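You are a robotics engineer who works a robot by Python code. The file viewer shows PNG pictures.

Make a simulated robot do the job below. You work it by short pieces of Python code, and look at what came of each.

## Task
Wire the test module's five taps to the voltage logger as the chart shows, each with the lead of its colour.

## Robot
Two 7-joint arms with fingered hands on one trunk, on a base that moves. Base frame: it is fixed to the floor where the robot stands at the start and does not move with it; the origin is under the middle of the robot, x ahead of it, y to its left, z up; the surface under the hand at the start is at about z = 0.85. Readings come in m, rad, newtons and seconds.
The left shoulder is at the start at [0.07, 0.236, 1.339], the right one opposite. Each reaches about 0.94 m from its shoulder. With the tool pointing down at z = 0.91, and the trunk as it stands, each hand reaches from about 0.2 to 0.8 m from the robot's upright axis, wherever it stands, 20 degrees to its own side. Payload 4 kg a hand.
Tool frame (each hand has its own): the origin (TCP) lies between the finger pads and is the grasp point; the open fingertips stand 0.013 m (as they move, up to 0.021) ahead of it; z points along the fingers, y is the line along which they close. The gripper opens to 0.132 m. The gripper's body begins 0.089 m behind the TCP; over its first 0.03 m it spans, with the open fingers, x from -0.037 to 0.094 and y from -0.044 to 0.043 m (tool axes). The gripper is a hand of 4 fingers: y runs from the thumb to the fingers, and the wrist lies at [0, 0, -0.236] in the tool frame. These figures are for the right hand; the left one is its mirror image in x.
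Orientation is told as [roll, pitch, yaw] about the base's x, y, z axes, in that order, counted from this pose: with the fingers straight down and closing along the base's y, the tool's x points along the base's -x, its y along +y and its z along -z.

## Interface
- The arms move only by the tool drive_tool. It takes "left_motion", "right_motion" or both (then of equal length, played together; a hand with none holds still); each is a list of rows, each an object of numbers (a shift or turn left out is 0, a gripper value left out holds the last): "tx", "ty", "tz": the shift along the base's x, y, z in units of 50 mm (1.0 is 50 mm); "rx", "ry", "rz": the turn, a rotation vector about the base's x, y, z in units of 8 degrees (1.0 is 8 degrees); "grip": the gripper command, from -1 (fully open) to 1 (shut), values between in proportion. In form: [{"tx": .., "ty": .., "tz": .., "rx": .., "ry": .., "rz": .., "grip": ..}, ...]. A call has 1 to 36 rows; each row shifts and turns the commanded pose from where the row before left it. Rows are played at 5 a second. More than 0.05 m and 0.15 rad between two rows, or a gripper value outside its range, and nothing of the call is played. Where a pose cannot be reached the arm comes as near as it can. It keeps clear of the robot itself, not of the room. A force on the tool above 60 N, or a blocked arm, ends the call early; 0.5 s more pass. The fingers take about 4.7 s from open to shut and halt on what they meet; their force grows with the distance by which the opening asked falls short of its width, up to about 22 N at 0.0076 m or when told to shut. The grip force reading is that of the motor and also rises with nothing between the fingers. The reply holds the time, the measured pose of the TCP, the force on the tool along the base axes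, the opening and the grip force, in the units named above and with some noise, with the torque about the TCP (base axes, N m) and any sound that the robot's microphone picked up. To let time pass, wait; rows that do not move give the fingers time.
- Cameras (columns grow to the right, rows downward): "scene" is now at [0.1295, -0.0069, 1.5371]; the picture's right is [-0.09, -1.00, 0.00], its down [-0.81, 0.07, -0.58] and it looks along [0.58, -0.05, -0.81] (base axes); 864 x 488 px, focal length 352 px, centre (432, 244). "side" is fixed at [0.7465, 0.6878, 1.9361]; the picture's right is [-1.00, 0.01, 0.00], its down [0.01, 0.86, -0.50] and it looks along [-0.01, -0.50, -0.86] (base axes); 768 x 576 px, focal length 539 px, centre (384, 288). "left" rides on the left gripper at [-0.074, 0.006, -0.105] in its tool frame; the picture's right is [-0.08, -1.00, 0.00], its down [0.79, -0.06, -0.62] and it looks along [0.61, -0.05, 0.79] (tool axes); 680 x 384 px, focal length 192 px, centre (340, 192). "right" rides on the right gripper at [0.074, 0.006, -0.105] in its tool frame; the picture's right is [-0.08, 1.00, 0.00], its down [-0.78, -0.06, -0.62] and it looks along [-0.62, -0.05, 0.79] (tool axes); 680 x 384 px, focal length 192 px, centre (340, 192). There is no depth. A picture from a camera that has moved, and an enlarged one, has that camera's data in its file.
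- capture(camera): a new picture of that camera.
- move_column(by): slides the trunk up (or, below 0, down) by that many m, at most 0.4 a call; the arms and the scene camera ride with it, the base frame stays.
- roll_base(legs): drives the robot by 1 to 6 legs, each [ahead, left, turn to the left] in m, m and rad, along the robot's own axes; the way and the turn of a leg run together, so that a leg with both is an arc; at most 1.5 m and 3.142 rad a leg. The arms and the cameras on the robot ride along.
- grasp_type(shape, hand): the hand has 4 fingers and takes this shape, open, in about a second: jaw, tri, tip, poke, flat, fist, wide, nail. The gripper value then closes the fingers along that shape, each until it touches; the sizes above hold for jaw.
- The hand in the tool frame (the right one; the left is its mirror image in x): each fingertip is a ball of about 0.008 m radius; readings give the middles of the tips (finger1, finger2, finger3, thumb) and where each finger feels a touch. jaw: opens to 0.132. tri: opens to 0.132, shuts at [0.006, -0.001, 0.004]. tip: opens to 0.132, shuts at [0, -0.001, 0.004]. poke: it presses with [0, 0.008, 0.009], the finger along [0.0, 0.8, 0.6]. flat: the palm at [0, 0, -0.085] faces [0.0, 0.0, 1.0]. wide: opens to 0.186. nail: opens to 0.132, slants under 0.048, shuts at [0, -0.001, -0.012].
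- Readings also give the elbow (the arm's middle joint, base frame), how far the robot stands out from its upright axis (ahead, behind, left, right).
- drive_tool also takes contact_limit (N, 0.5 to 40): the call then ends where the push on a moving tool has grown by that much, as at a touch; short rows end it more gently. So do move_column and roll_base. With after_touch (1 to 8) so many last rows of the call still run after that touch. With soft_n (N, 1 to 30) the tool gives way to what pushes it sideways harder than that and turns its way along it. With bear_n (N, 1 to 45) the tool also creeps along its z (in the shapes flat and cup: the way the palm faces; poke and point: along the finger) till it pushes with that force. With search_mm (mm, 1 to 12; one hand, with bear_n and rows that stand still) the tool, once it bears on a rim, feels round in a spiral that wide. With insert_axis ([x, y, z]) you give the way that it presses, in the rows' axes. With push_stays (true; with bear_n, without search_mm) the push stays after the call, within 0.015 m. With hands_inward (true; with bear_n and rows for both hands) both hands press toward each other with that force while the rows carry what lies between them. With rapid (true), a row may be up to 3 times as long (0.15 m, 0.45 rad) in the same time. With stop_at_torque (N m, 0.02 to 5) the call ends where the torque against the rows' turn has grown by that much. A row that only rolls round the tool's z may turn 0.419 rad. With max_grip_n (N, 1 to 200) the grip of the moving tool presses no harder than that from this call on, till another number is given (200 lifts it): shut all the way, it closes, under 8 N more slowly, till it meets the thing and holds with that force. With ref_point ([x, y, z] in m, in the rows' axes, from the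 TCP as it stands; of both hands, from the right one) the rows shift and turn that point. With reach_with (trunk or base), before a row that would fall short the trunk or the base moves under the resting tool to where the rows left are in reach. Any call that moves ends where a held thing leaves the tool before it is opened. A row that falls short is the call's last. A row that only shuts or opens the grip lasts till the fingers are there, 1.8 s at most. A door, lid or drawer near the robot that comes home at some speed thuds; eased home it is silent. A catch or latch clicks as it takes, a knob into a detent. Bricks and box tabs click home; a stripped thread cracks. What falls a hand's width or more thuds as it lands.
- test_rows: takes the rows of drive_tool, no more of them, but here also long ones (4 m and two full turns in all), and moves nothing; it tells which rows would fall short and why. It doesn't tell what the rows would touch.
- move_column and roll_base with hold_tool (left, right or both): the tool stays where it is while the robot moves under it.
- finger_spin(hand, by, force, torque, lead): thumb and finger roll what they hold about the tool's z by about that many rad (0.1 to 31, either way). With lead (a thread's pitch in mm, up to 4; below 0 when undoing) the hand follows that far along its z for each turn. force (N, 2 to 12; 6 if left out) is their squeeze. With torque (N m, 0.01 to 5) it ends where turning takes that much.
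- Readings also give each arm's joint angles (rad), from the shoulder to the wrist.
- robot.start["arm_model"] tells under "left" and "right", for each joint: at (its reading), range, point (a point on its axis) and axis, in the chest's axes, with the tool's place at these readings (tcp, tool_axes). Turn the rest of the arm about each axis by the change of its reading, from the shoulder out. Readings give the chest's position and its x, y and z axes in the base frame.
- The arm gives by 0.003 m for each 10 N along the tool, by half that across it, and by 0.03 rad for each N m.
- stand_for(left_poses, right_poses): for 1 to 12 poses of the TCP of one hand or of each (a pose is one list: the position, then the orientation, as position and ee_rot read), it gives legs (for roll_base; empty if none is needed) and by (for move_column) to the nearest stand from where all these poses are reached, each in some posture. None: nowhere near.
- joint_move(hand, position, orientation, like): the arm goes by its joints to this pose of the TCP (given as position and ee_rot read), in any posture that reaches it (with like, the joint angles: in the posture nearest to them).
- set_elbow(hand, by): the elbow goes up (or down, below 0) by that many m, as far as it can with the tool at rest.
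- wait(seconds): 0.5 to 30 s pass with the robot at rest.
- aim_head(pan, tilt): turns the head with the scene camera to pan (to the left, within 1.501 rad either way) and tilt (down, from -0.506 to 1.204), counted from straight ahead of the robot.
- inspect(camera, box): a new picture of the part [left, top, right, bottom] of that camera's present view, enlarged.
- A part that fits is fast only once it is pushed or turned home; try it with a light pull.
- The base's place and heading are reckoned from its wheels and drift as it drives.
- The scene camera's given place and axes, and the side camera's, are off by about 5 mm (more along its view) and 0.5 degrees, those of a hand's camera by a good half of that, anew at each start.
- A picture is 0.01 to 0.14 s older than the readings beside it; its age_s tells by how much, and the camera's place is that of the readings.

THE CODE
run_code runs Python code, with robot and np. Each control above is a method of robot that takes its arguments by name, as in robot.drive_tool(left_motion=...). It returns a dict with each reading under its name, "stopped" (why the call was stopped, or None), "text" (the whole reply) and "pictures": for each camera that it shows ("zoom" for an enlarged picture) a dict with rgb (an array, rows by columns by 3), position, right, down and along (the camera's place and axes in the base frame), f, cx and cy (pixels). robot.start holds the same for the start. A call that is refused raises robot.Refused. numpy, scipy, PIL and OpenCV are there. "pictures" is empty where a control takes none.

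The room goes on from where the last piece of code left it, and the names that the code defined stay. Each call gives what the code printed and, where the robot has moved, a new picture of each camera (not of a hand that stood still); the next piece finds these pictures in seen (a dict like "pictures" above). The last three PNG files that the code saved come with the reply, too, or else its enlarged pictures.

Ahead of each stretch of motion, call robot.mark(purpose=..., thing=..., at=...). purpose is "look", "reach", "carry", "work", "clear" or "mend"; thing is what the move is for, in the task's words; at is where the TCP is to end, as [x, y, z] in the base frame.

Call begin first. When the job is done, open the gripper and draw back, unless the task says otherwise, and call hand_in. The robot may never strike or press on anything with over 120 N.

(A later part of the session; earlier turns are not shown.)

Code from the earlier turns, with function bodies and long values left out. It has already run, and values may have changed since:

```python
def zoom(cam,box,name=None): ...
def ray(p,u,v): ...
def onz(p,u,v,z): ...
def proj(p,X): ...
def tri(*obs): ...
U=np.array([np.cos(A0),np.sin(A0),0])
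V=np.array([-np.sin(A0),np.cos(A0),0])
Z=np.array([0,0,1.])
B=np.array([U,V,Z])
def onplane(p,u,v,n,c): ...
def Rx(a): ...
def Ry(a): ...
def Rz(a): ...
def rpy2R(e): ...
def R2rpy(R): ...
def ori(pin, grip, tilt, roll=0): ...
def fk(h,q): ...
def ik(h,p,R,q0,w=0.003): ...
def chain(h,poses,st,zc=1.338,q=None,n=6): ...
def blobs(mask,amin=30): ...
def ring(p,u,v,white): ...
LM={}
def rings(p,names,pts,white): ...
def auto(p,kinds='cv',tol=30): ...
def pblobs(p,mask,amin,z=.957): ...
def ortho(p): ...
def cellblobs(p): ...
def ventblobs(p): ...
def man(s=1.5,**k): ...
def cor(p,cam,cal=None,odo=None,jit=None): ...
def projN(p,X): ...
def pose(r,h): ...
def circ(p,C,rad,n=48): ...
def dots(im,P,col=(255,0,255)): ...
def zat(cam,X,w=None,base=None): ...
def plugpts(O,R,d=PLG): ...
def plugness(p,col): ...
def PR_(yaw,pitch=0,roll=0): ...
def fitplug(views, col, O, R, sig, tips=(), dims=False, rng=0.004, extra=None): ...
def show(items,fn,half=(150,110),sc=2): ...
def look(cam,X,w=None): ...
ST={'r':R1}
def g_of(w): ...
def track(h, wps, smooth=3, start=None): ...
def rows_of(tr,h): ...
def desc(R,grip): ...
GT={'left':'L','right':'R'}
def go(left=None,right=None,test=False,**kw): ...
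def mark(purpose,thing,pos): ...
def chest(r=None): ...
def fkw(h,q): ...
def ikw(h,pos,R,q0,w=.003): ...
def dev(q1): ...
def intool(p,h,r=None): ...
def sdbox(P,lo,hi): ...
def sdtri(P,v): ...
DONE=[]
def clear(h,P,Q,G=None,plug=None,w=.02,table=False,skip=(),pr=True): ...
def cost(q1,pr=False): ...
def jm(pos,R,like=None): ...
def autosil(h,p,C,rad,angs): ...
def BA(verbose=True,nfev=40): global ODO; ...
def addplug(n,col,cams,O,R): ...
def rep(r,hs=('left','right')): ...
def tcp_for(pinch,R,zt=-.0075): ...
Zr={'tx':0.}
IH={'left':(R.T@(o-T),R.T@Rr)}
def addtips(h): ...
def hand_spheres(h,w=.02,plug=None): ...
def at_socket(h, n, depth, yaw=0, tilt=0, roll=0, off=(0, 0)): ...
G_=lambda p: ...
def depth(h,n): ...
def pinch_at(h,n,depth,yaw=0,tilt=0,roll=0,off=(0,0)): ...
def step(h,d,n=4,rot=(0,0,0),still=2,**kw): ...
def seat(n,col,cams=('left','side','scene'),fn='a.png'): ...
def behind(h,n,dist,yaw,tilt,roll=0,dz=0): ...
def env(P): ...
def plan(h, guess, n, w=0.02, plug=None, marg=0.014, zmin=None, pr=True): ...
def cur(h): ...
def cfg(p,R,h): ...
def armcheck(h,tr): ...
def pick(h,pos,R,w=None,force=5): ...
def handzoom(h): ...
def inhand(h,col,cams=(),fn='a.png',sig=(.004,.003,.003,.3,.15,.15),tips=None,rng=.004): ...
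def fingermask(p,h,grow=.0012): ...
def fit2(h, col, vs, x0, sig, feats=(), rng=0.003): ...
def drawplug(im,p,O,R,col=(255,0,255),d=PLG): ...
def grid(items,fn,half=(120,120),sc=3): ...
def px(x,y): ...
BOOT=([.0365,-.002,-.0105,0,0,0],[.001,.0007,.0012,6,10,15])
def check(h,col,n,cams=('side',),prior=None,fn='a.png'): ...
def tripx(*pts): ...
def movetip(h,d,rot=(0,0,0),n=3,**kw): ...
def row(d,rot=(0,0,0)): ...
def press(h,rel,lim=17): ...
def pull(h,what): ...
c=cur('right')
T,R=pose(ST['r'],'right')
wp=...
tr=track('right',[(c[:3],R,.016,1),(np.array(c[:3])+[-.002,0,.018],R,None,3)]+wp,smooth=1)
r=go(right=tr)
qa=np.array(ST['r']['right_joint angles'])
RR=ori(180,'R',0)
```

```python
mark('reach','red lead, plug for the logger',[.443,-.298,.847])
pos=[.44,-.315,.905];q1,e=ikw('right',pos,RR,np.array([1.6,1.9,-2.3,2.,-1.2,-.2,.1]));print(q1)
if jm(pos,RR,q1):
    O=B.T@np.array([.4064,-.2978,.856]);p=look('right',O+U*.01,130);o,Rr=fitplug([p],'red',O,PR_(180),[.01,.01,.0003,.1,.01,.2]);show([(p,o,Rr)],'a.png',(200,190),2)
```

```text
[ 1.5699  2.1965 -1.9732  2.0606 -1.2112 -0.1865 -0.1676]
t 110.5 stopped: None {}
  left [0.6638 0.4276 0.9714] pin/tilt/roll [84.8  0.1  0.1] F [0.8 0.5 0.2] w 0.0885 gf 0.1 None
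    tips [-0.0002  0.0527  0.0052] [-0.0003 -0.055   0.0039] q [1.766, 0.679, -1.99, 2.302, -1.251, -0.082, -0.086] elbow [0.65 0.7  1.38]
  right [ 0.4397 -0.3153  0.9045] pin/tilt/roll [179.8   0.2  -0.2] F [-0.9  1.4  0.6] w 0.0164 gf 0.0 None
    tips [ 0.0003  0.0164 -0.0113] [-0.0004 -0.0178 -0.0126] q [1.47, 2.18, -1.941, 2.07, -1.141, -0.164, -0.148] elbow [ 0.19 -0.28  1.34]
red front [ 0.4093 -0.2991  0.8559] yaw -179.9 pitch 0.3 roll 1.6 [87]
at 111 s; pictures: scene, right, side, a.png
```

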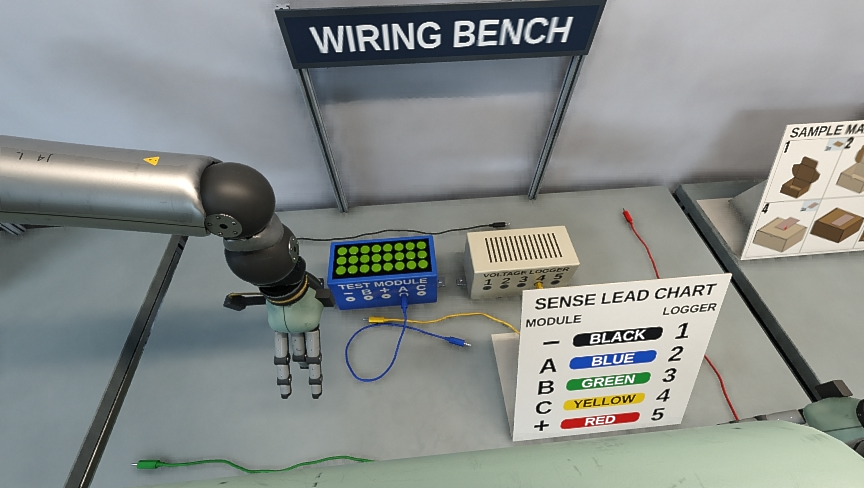

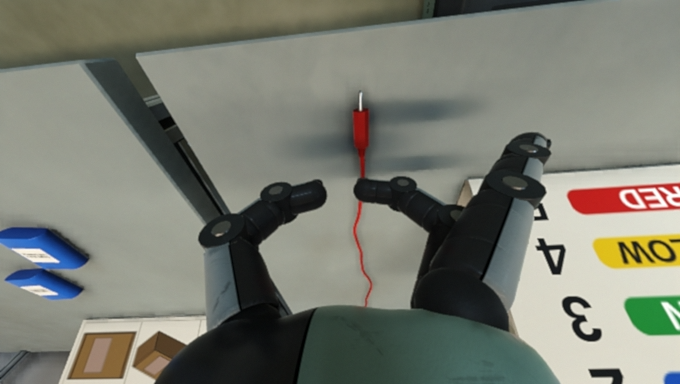

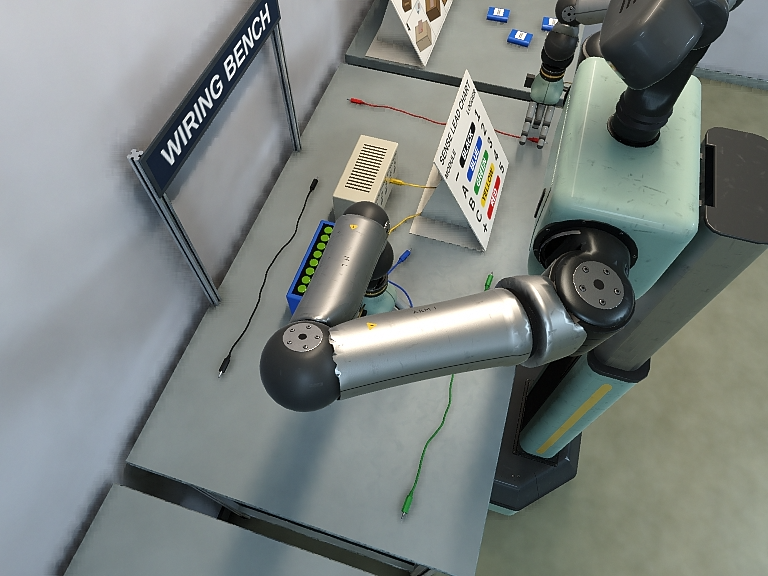

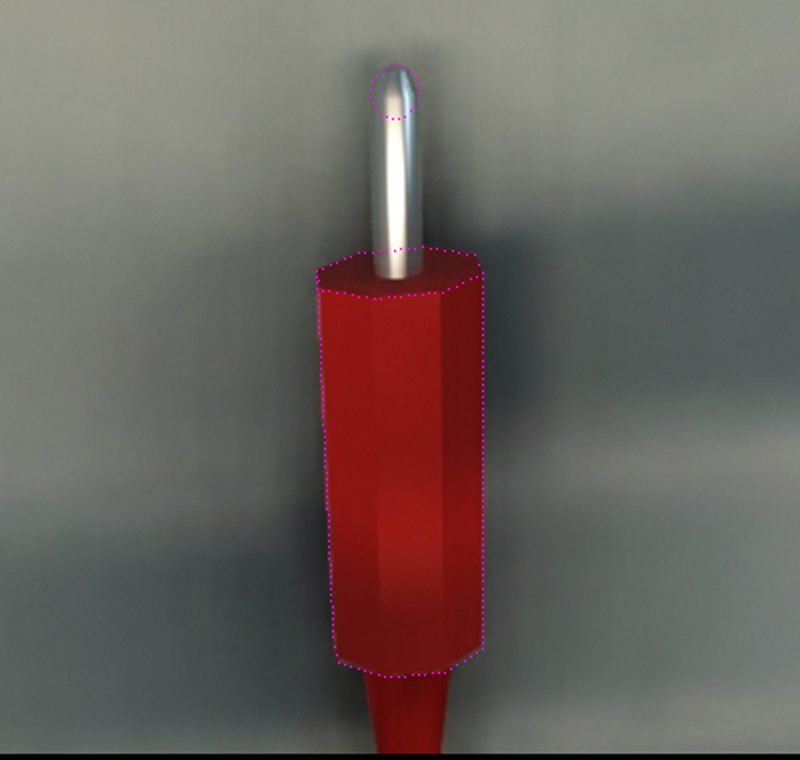

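```python
def bootpose(h,o,Rr,tilt=-.5,skew=0,reach=.0362):
    a=B@Rr[:,0];hd=np.degrees(np.arctan2(a[1],a[0]));R=ori(hd+skew,GT[h],tilt,.3);c=B@o-np.array([np.cos(np.radians(hd)),np.sin(np.radians(hd)),0])*reach;c[2]=.856
    return c-B@R@np.array([0,-.0018,-.0075]),R
def lift(h,d=(0,0,.045),force=9):
    T,R=pose(ST['r'],h);b=B@T;d=np.array(d,float)
    return go(**{h:track(h,[(b+[d[0]*.1,d[1]*.1,.024],R,None,3),(b+d,R,None,2)],smooth=1)},max_grip_n=force)
pp,RR=bootpose('right',o,Rr);clear('right',[B.T@pp],[RR],w=.016)
mark('reach','red lead, plug for the logger',pp)
r=go(right=track('right',[(pp+[0,0,.018],RR,None,3)],smooth=2))
r=pick('right',pp,RR)
if r['right_touch'][1] and r['right_touch'][3] and r['right_gripper_width']>.001:
    mark('carry','red lead, plug for logger socket 5',[.70,-.035,.889])
    r=lift('right',(0,-.012,.045));check('right','red',None,cams=(),prior=BOOT)
```

```text
right clear {'board': (0.006, 'idle', 0)}
t 111.9 stopped: None {}
  right [ 0.446  -0.2977  0.8677] pin/tilt/roll [-179.8   -0.8    0.3] F [-0.1  0.4 -0.4] w 0.0164 gf 0.2 None
    tips [ 0.0003  0.0164 -0.0113] [-0.0004 -0.0178 -0.0126] q [1.511, 2.133, -2.101, 2.054, -1.018, -0.223, -0.155] elbow [ 0.2  -0.28  1.33]
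t 113.3 stopped: None {}
  right [ 0.4446 -0.2978  0.8497] pin/tilt/roll [-179.7   -0.3    0.5] F [ 0.  -0.1  0.6] w 0.0164 gf 0.1 None
    tips [ 0.0003  0.0164 -0.0113] [-0.0004 -0.0178 -0.0126] q [1.515, 2.098, -2.164, 2.021, -0.963, -0.229, -0.164] elbow [ 0.21 -0.29  1.32]
t 114.5 stopped: None {'left_mean force': [0.16, 0.46, -0.04], 'right_mean force': [-1.09, -0.31, 5.01]}
  right [ 0.4446 -0.2972  0.8468] pin/tilt/roll [-179.7   -0.3    0.4] F [-0.8  0.4  4.9] w 0.0166 gf 0.0 [None, [0.0009, 0.0144, -0.0027], None, [0.0, -0.019, -0.0028]]
    tips [ 0.0003  0.0164 -0.0113] [-0.0004 -0.0178 -0.0126] q [1.517, 2.089, -2.176, 2.014, -0.951, -0.232, -0.164] elbow [ 0.21 -0.29  1.33]
t 116.2 stopped: None {'left_mean force': [-0.07, 0.08, -0.07], 'right_mean force': [0.03, 0.3, 4.33]}
  right [ 0.4447 -0.2954  0.8469] pin/tilt/roll [-179.7   -0.2    1.2] F [-0.1  2.3  4.4] w 0.0021 gf 5.1 [[0.023, 0.097, -0.0009], [0.0004, 0.002, -0.0103], [-0.0231, 0.0973, -0.0017], [0.0017, -0.0048, -0.0106]]
    tips [-0.0007  0.0063 -0.0113] [-0.0001 -0.0118 -0.0133] q [1.517, 2.089, -2.176, 2.009, -0.953, -0.215, -0.168] elbow [ 0.21 -0.29  1.33]
t 117.7 stopped: None {}
  right [ 0.4444 -0.3085  0.8901] pin/tilt/roll [-179.7   -0.3    0.8] F [ 0.4 -0.1 -0.4] w 0.0005 gf 3.7 [None, [0.0012, 0.0012, -0.0106], None, [0.001, -0.0041, -0.0104]]
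    tips [-0.0007  0.0063 -0.0113] [-0.0001 -0.0101 -0.013 ] q [1.48, 2.155, -2.0, 2.053, -1.093, -0.166, -0.161] elbow [ 0.19 -0.28  1.34]
reach 0.0373 y -0.0037 z -0.0099 yaw -0.6 pitch -3.6 roll -2.7 [69] tip [ 0.3932 -0.312   0.8964]
at 118 s; pictures: scene, right, side, a.png
```

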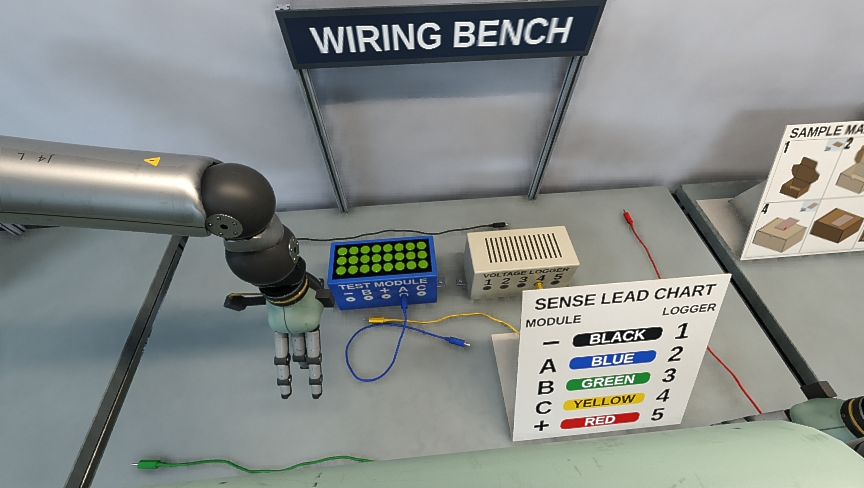

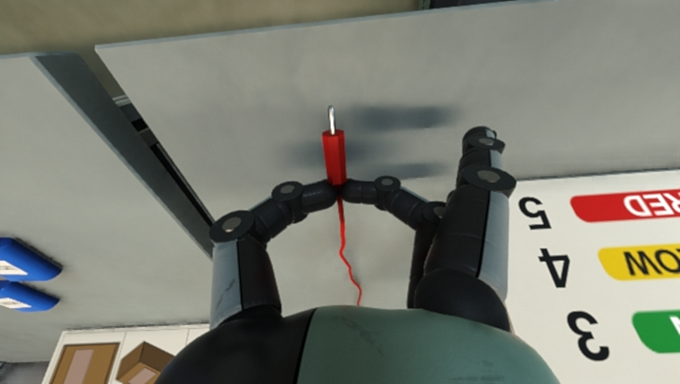

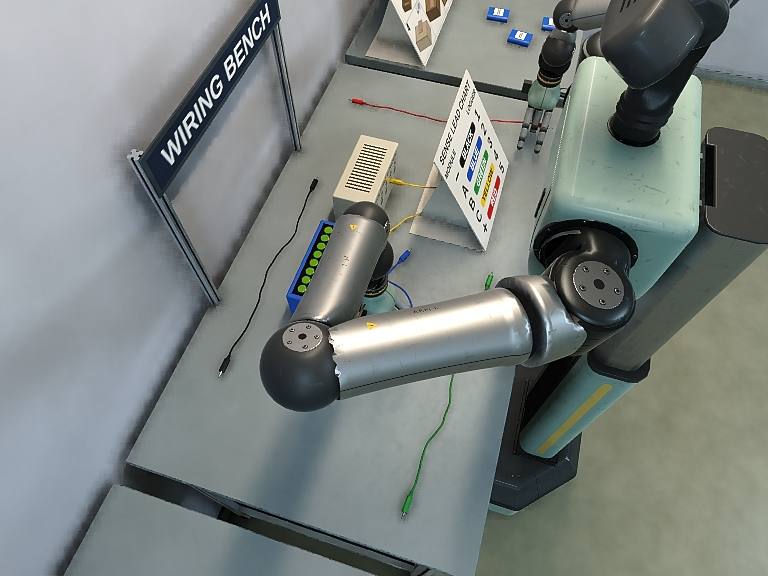

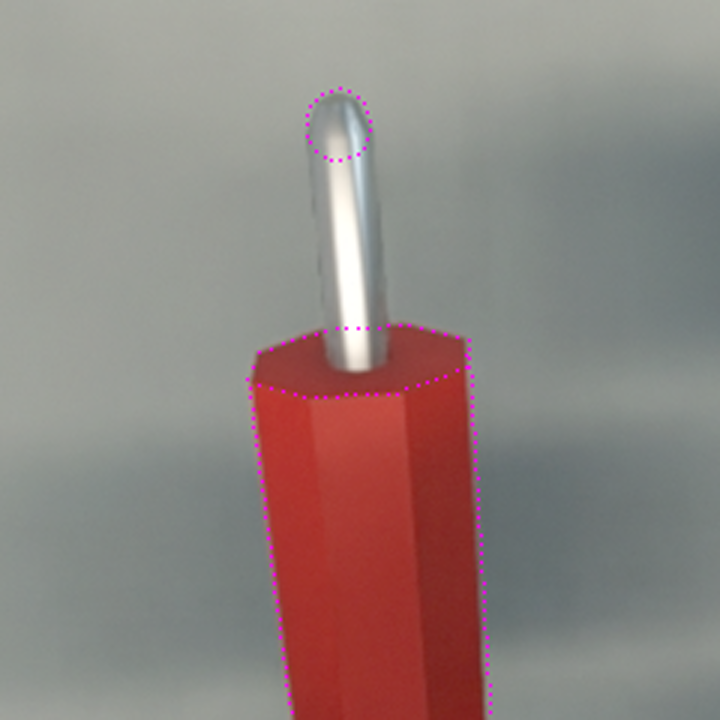

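```python
c=cur('right');c[3]=-179.7
p5,R5=at_socket('right','5',-.007,0,3.5,-17)
mid=[.70,-.14,.915,0,2,-8]
wp=plan('right',[[.66,-.33,.94,-30,0,0],[.70,-.25,.93,-8,0,0],mid],8,plug=IH['right'],pr=False)
tr=track('right',[([.46,-.35,.92],ori(-135,'R',0),None,6),([.56,-.38,.94],ori(-80,'R',0),None,7),([.66,-.33,.94],ori(-30,'R',0),None,7)]+wp,smooth=3)
clear('right',*tr,plug=IH['right'],table=True);armcheck('right',tr);go(right=tr,test=True)
```

```text
right clear {'board': (0.0144, 'block', 27), 'rib2': (0.0226, 'block', 30)}
arm clearance 0.019 ik err 0.000 [ 1.29  1.39 -1.62  1.95 -1.19 -0.06 -2.61]
30 every row is in reach
right fingertips at the last pose, as now bent (base frame): [[0.618, -0.437, 0.903], [0.619, -0.358, 0.926], [0.574, -0.424, 0.903], [0.624, -0.342, 0.93]]
at 118 s; pictures: scene, side
```

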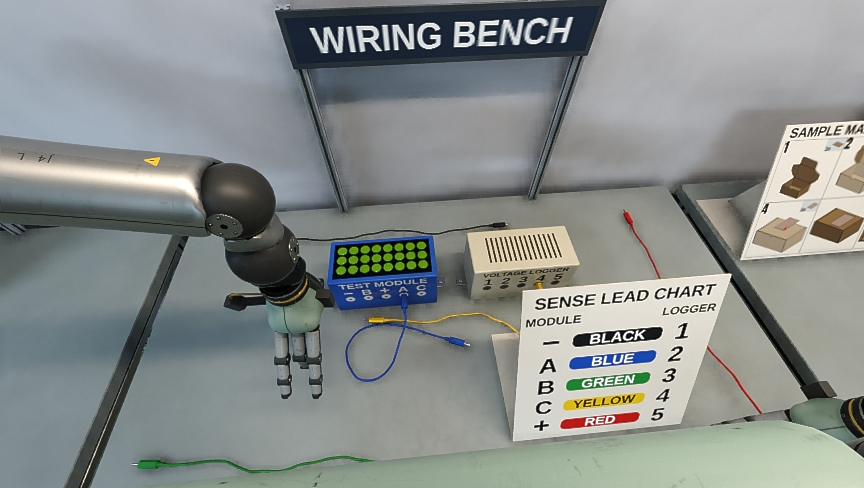

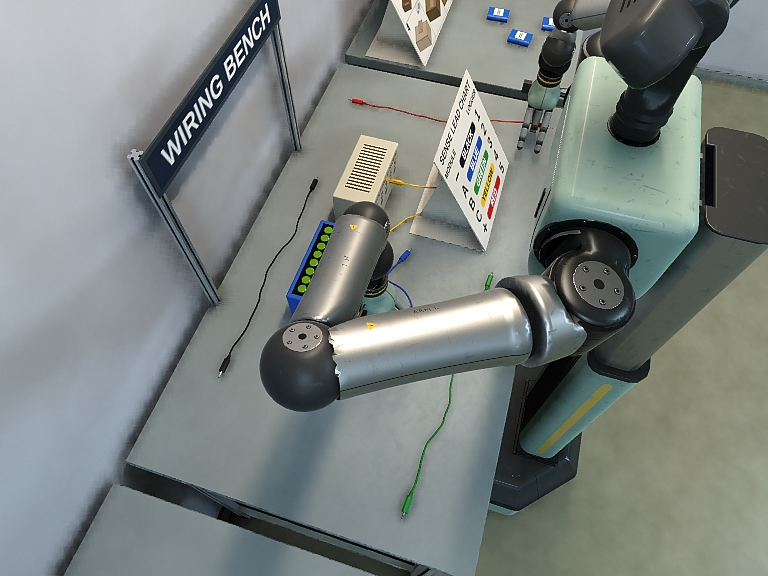

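```python
def armcl(h,q):
    pts=fkw(h,q)[2];W=np.vstack([np.linspace(pts[3],pts[4],12),np.linspace(pts[4],pts[5],5)]);rad=np.r_[np.linspace(.055,.04,12),[.04,.036,.036,.04,.044]]
    return min((d-rad).min() for d in env(W).values()),pts[3]
def armcheck(h,tr,q=None):
    q=np.array(ST['r'][h+'_joint angles']) if q is None else q;m=9;em=0
    for p,R in zip(tr[0],tr[1]):
        q,e=ikw(h,B@p,R,q);c_,el=armcl(h,q);m=min(m,c_);em=max(em,e)
    print('arm clearance %.3f ik err %.3f'%(m,em),np.round(q,2),'elbow',el);return q
qm=armcheck('right',tr)
for j1 in (1.29,1.6,1.9,2.2,2.5):
    q0=qm.copy();q0[0]=j1;q0[2]=max(-2.5,qm[2]-(j1-1.29));q,e=ikw('right',p5,R5,q0);print(np.round(q,2),round(e,4),armcl('right',q))
```

```text
arm clearance 0.020 ik err 0.000 [ 1.29  1.39 -1.62  1.95 -1.19 -0.06 -2.61] elbow [ 0.4507 -0.3102  1.307 ]
[ 1.2   1.29 -1.63  2.03 -1.   -0.08 -2.48] 0.0 (np.float64(0.004629630132876317), array([ 0.4781, -0.2991,  1.2859]))
[ 1.45  1.27 -1.94  2.04 -0.91 -0.05 -2.45] 0.0 (np.float64(0.004627513568075704), array([ 0.4883, -0.2977,  1.3073]))
[ 1.67  1.24 -2.21  2.05 -0.82 -0.03 -2.42] 0.0 (np.float64(0.004621734859010115), array([ 0.4997, -0.294 ,  1.329 ]))
[ 1.83  1.18 -2.43  2.05 -0.73 -0.01 -2.38] 0.0 (np.float64(0.004612625509835461), array([ 0.5118, -0.2881,  1.3499]))
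[ 1.89  1.16 -2.5   2.05 -0.69  0.   -2.37] 0.0 (np.float64(0.004607908991189451), array([ 0.5171, -0.2849,  1.3586]))
at 118 s; pictures: none, as the robot has not moved
```

```python
mark('carry','red lead, plug for logger socket 5',p5)
r=go(right=tr,max_grip_n=12)
check('right','red',None,cams=('side',))
```

```text
t 124.2 stopped: None {}
  right [ 0.6994 -0.1409  0.9158] pin/tilt/roll [-0.3  2.  -8.2] F [-0.5 -0.4 -0.4] w 0.0004 gf 6.0 [None, [0.0006, 0.0021, -0.0089], None, [0.0017, -0.0041, -0.0096]]
    tips [-0.0007  0.0063 -0.0113] [-0.0002 -0.0105 -0.0116] q [1.244, 1.407, -1.562, 1.963, -1.192, -0.061, -2.611] elbow [ 0.44 -0.31  1.31]
reach 0.0367 y -0.0041 z -0.0098 yaw -0.2 pitch -6.1 roll -7.0 [68, 39] tip [ 0.7496 -0.1382  0.9225]
at 124 s; pictures: scene, right, side, a.png
```

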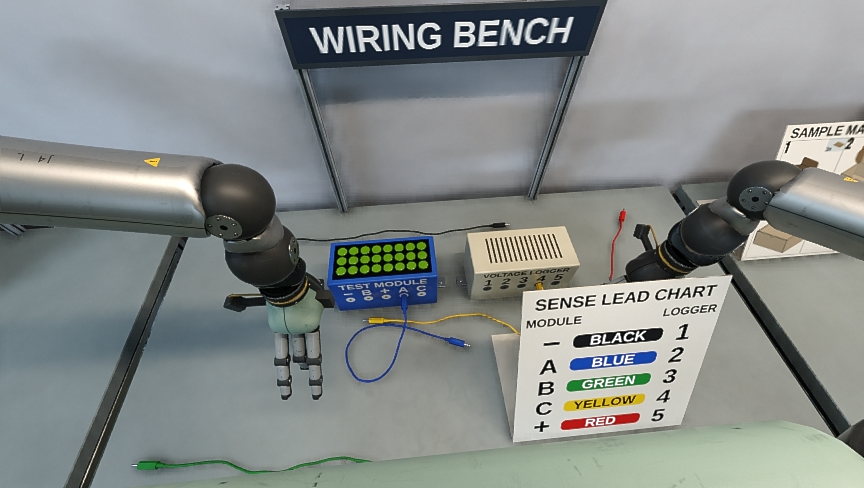

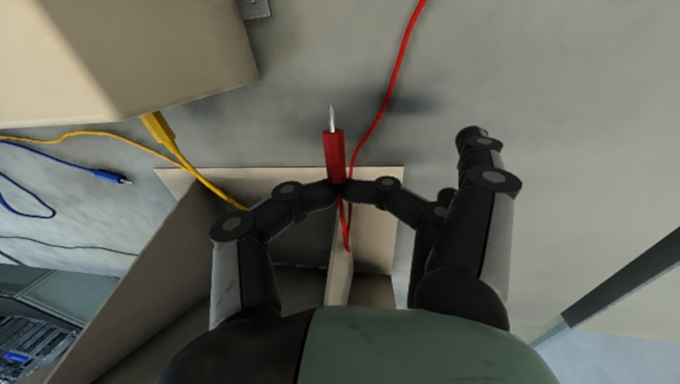

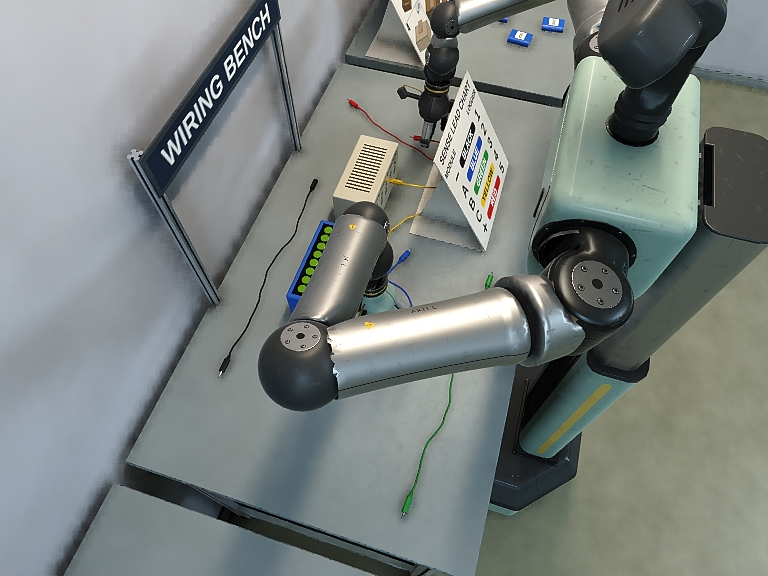

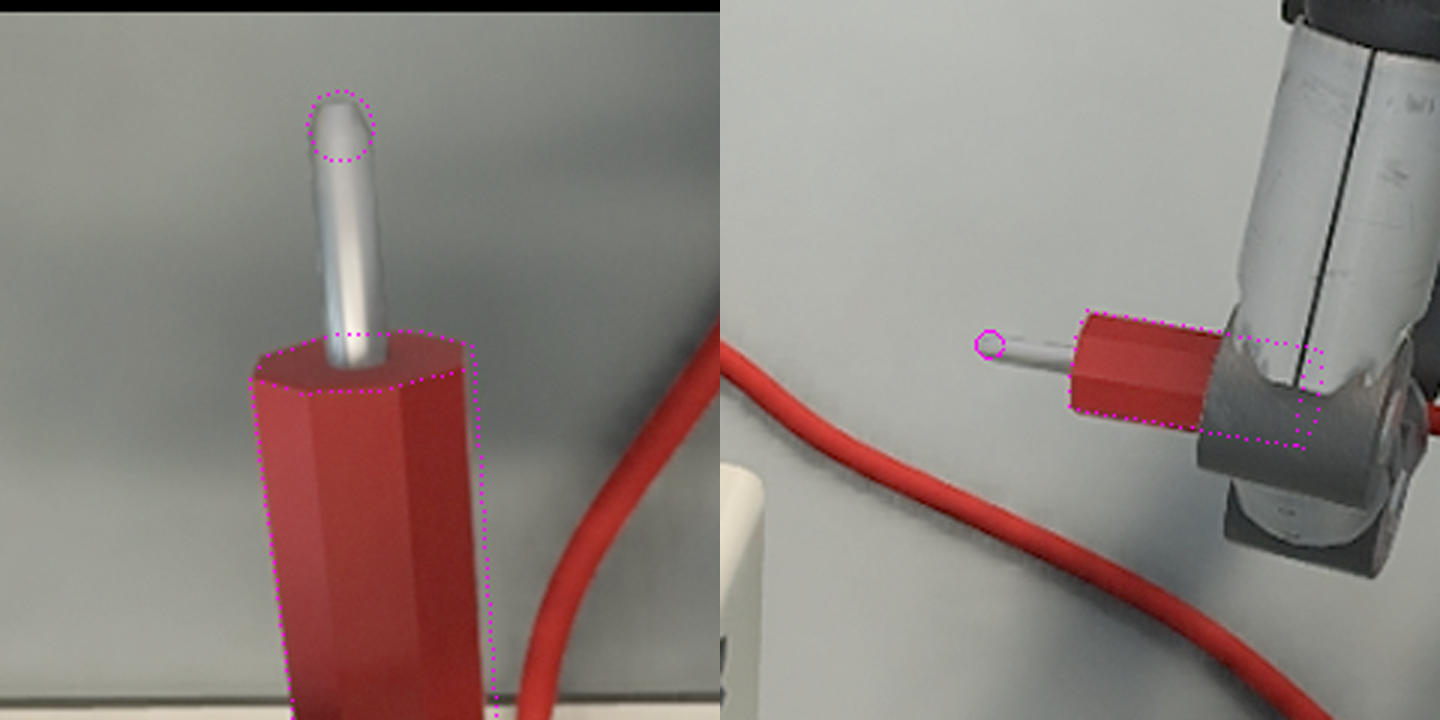

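```python
p5,R5=at_socket('right','5',-.005,-.5,4.5,-17)
wp=plan('right',[cur('right'),[.697,-.08,.9,0,2,-14],cfg(p5,R5,'right')],10,plug=IH['right'],marg=.012)
tr=track('right',wp,smooth=1);b=clear('right',*tr,plug=IH['right'],table=True);armcheck('right',tr)
r=go(right=tr,contact_limit=4)
def view(h,n,cams=('side',),fn='a.png'):
    T,R=pose(ST['r'],h);o,Rr=T+R@IH[h][0],R@IH[h][1];vs=[look(c,o+Rr[:,0]*.01) for c in cams];ST['vs']=vs;t=np.linspace(0,6.28,40)
    for p in vs:
        p['rgb']=p['rgb'].copy();dots(p['rgb'],projN(p,LM[n]+.009*(np.outer(np.cos(t),V)+np.outer(np.sin(t),Z))),(0,255,255))
    depth(h,n);grid([(p,o,Rr,o+Rr[:,0]*.008) for p in vs],fn,(90,90),4)
view('right','5',('side','scene'))
```

```text
[[  0.6994  -0.1409   0.9158  -0.3      2.      -8.2      0.0207]
 [  0.6984  -0.1321   0.9151   0.6688   1.5599  -8.8434   0.0193]
 [  0.6974  -0.1232   0.9144   1.6367   1.1204  -9.4869   0.0169]
 [  0.6964  -0.1144   0.9137   2.6023   0.6823 -10.1305   0.0157]
 [  0.6955  -0.1056   0.913    3.5627   0.2475 -10.7747   0.0159]
 [  0.6945  -0.0967   0.9122   4.5113  -0.18   -11.4199   0.0175]
 [  0.6936  -0.0879   0.9115   5.4325  -0.5902 -12.0676   0.0178]
 [  0.6927  -0.0791   0.9106   6.2949  -0.9641 -12.7205   0.0147]
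 [  0.692   -0.0703   0.9096   7.0151  -1.2468 -13.3863   0.0153]
 [  0.6915  -0.0616   0.9081   7.4521  -1.3599 -14.0772   0.0142]
 [  0.692   -0.053    0.9056   7.1145  -0.959  -14.8391   0.0121]
 [  0.6932  -0.0447   0.9015   5.5473   0.1044 -15.7065   0.0124]
 [  0.7019  -0.0367   0.8907  -0.5      4.5    -17.       0.0027]]
right clear {'logger': (0.0052, 'pin', 10), 'board': (0.0027, 'wrist', 10), 'rib2': (0.012, 'idle', 8), 'plug4': (0.0077, 'thumb', 10), 'table': (0.0057, 'idle', 10)}
arm clearance 0.003 ik err 0.000 [ 1.15  1.3  -1.58  2.04 -0.99 -0.1  -2.48] elbow [ 0.474  -0.2999  1.2844]
t 129.2 stopped: None {}
  right [ 0.7031 -0.036   0.8896] pin/tilt/roll [ -0.4   4.2 -17. ] F [-0.8 -0.2 -0.4] w 0.0004 gf 5.7 [None, [-0.0001, 0.0022, -0.0089], None, [0.0003, -0.0036, -0.01]]
    tips [-0.0007  0.0063 -0.0113] [-0.0002 -0.0105 -0.0116] q [1.124, 1.304, -1.546, 2.046, -1.004, -0.103, -2.477] elbow [ 0.47 -0.3   1.28]
  tip in socket (mm) [-3.8  0.9 -1.4] pinch [-54.5   0.9   0.3] torque [-0.01 -0.01  0.01]
at 129 s; pictures: scene, right, side, a.png
```

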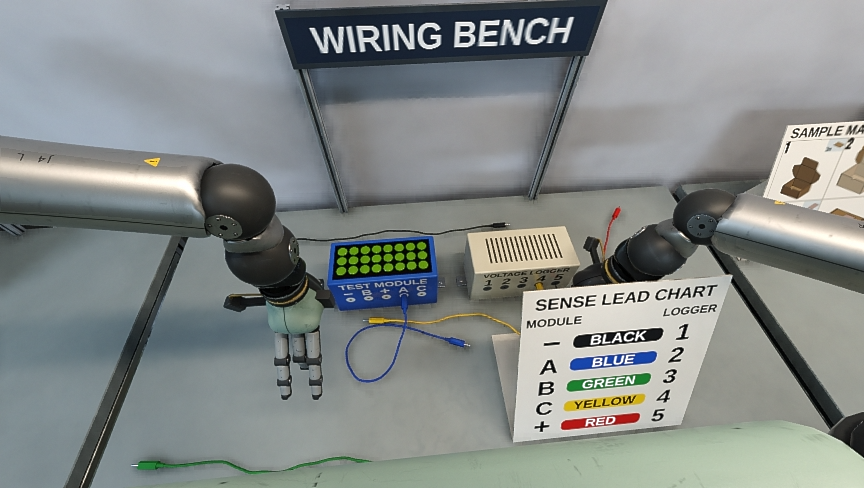

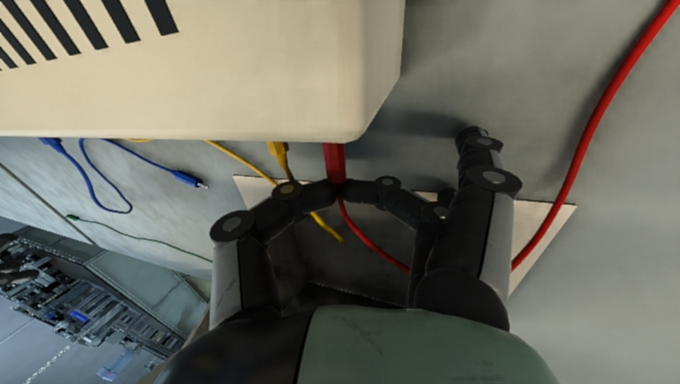

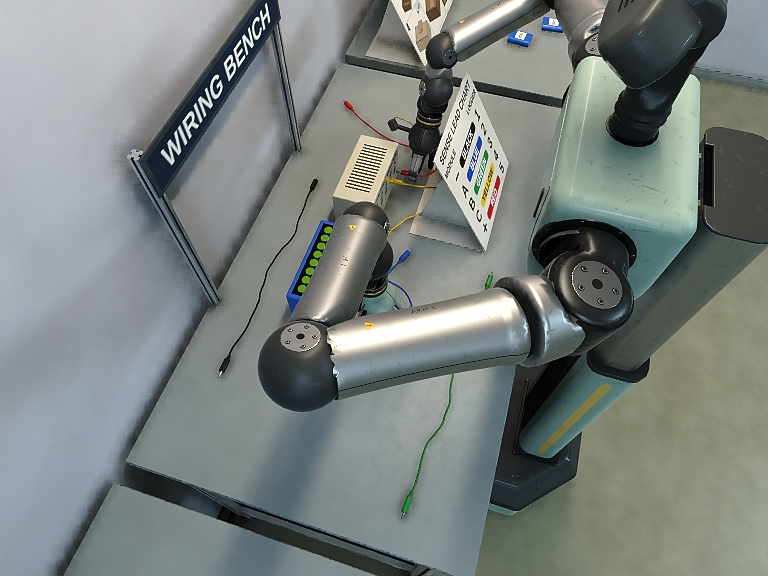

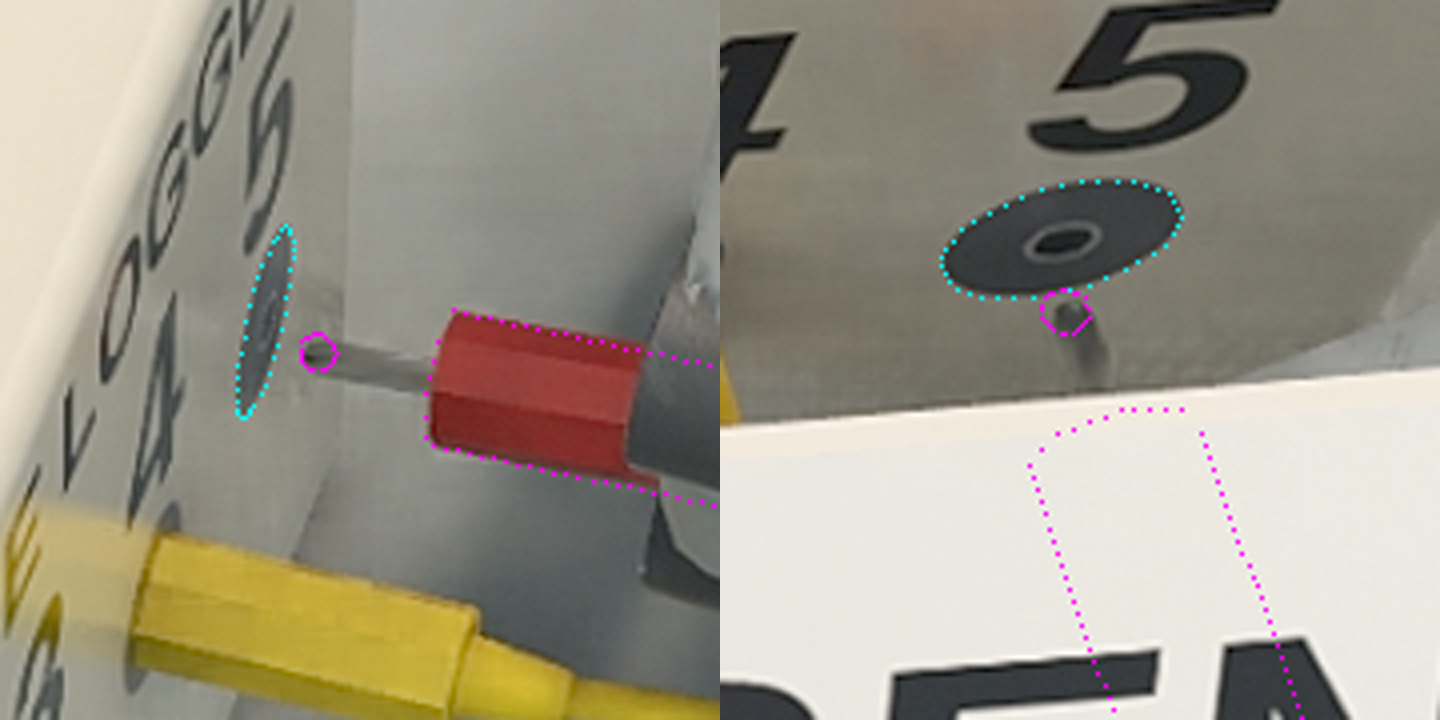

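```python
def press(h,rel,lim=24,tail=(0,0),extra=.0125):
    rows=[{**row([(-rel[0]-.0005)/3,-rel[1]/3,-rel[2]/3]),'grip':1.}]*3+[row([.002,0,0])]*2+[row([.0025,tail[0]/4,tail[1]/4])]*4+[row([(extra+.0015)/7,0,0])]*7+[Zr]*2
    r=robot.drive_tool(**{h+'_motion':rows},contact_limit=lim,max_grip_n=13);rep(r,[h]);print('  torque',B@np.array(r[h+'_torque']));return r
mark('work','red lead, plug into logger socket 5',p5+[.02,0,0])
r=press('right',[-.0038,.0007,-.0014],tail=(0,-.001));depth('right','5')
```

```text
t 132.2 stopped: stopped in row 11 (right hand): the force on the tool changed by as much as was asked; the commanded pose now lies on the row's line, as far along as the tool got {}
  right [ 0.7071 -0.0373  0.8903] pin/tilt/roll [ -0.1   4.  -17. ] F [-6.1 -1.   0.6] w 0.0002 gf 13.0 [None, [-0.0007, 0.001, -0.0095], None, [0.0023, -0.0049, -0.0102]]
    tips [-0.0002  0.0064 -0.0116] [-0.0003 -0.0109 -0.0132] q [1.183, 1.292, -1.606, 2.026, -1.0, -0.084, -2.477] elbow [ 0.48 -0.3   1.28]
  torque [-0.0161 -0.0473  0.02  ]
  tip in socket (mm) [ 0.2 -0.1 -0.9] pinch [-50.4  -0.4   1. ] torque [-0.02 -0.05  0.02]
at 132 s; pictures: scene, right, side
```

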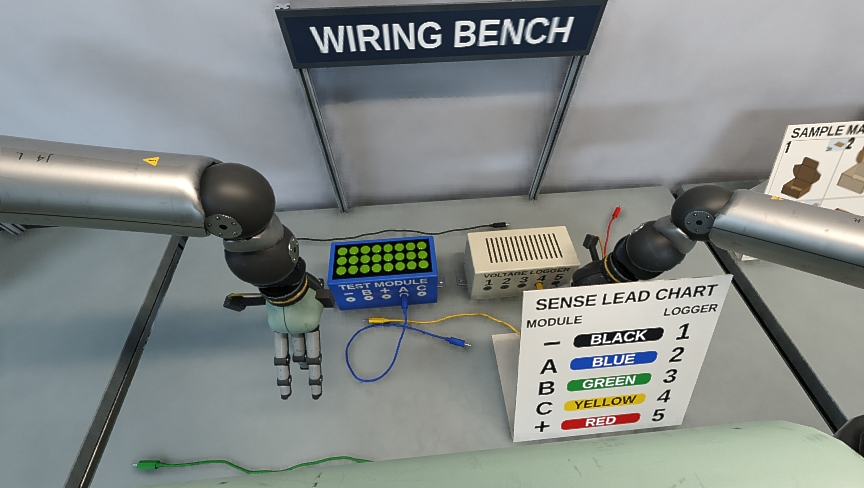

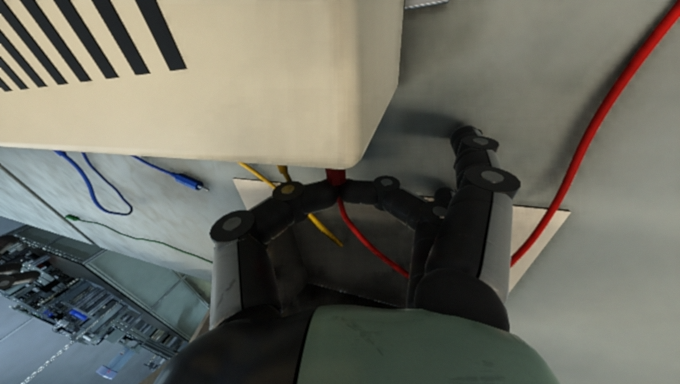

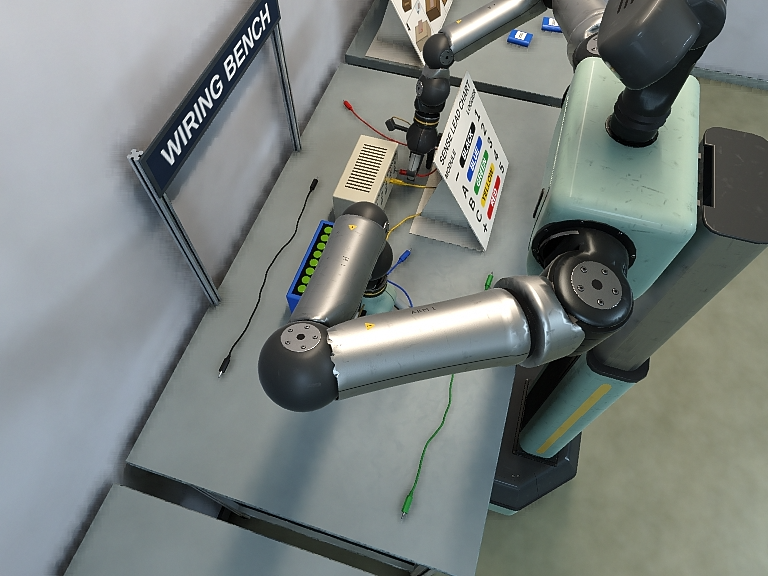

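```python
def view(h,n,cams=('side',),fn='a.png',half=60,sc=6,draw=True):
    T,R=pose(ST['r'],h);o,Rr=T+R@IH[h][0],R@IH[h][1];vs=[look(c,o+Rr[:,0]*.01) for c in cams];ST['vs']=vs;t=np.linspace(0,6.28,24)
    for p in vs:
        p['rgb']=p['rgb'].copy();dots(p['rgb'],projN(p,LM[n]+.009*(np.outer(np.cos(t),V)+np.outer(np.sin(t),Z))),(0,255,255))
    depth(h,n);grid([(p,o if draw else o+Z*.2,Rr,o+Rr[:,0]*.009) for p in vs],fn,(half,half),sc)
view('right','5',('side','scene'),'b.png');view('right','5',('side','scene'),draw=False)
```

```text
tip in socket (mm) [ 0.2 -0.1 -0.9] pinch [-50.4  -0.4   1. ] torque [-0.02 -0.05  0.02]
  tip in socket (mm) [ 0.2 -0.1 -0.9] pinch [-50.4  -0.4   1. ] torque [-0.02 -0.05  0.02]
at 132 s; pictures: b.png, a.png
```

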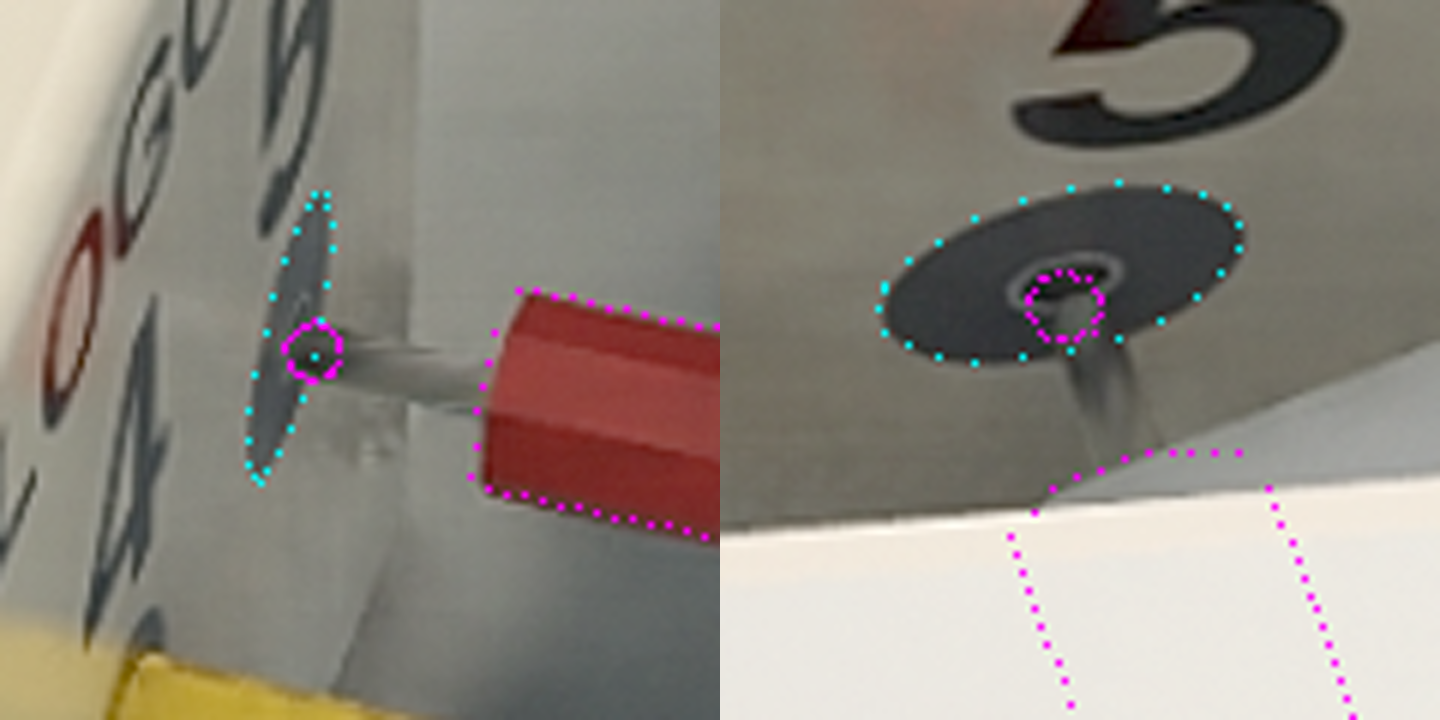

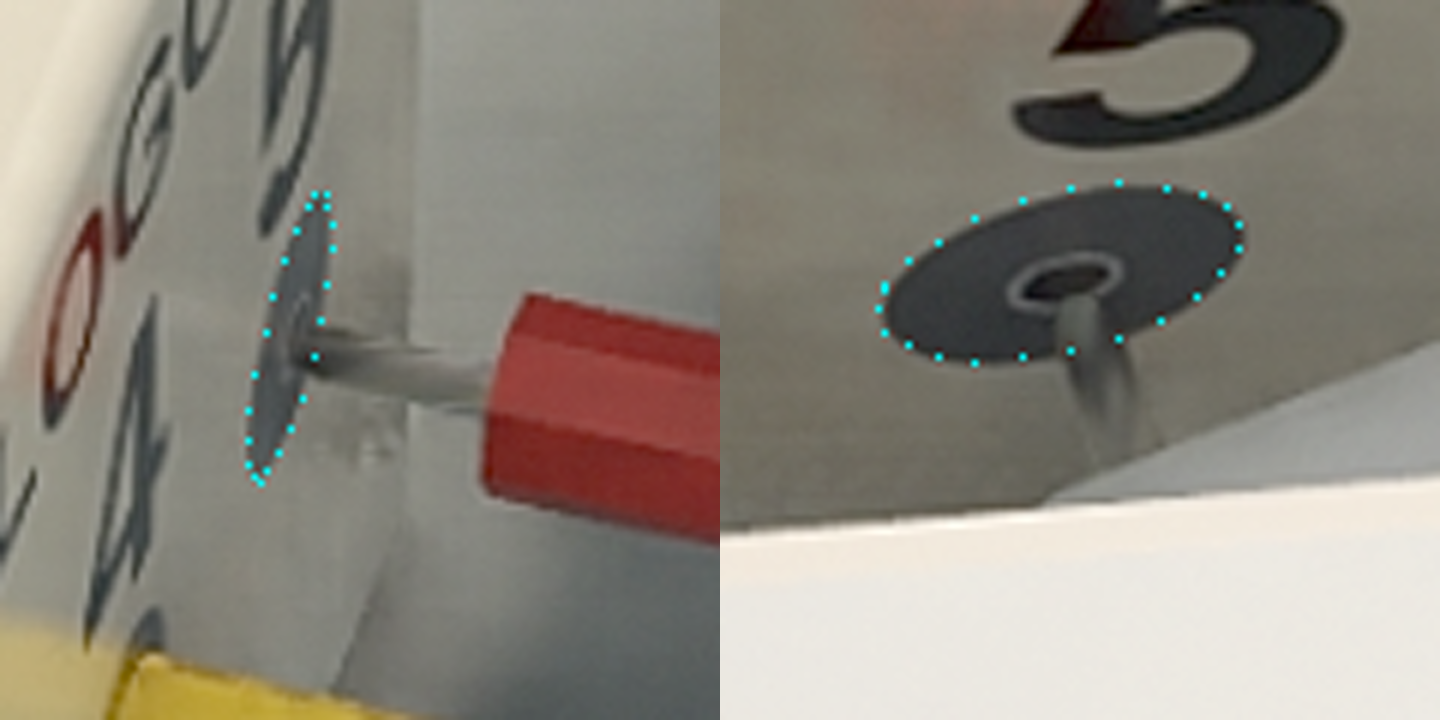

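```python
def onface(q,n): i,u,v=px(*q);return B@onplane(ST['vs'][i],u,v,U,LM[n]@U)
d=onface((1076,303),'5')-onface((1065,283),'5');print(d,B@(tripx((1076,303),(293,347))[0]-tripx((1065,283),(292,338))[0]))
mark('mend','red lead, plug into logger socket 5',p5+[.02,0,0])
r=robot.drive_tool(right_motion=[row([-.0025,0,0])]*2+[row([0,-d[1]/2-.0002,-d[2]/2-.0004],(0,-.5,.15))]*2+[Zr]);rep(r,['right'])
view('right','5',('side','scene'),draw=False)
```

```text
[ 0.     -0.0012 -0.0023] [ 0.0003 -0.0014 -0.0025]
t 133.3 stopped: None {}
  right [ 0.704  -0.0359  0.8928] pin/tilt/roll [  0.1   5.2 -17. ] F [-0.5  0.2 -0.8] w 0.0001 gf 9.0 [None, [0.0002, 0.0013, -0.0085], None, [0.0012, -0.0058, -0.0089]]
    tips [-0.0004  0.0068 -0.0107] [-0.0003 -0.0109 -0.0132] q [1.176, 1.312, -1.6, 2.058, -0.983, -0.105, -2.478] elbow [ 0.47 -0.3   1.29]
  tip in socket (mm) [-3.1  1.2  2.6] pinch [-53.7   1.    3.5] torque [ 0.01 -0.01 -0.03]
at 133 s; pictures: scene, side, a.png
```

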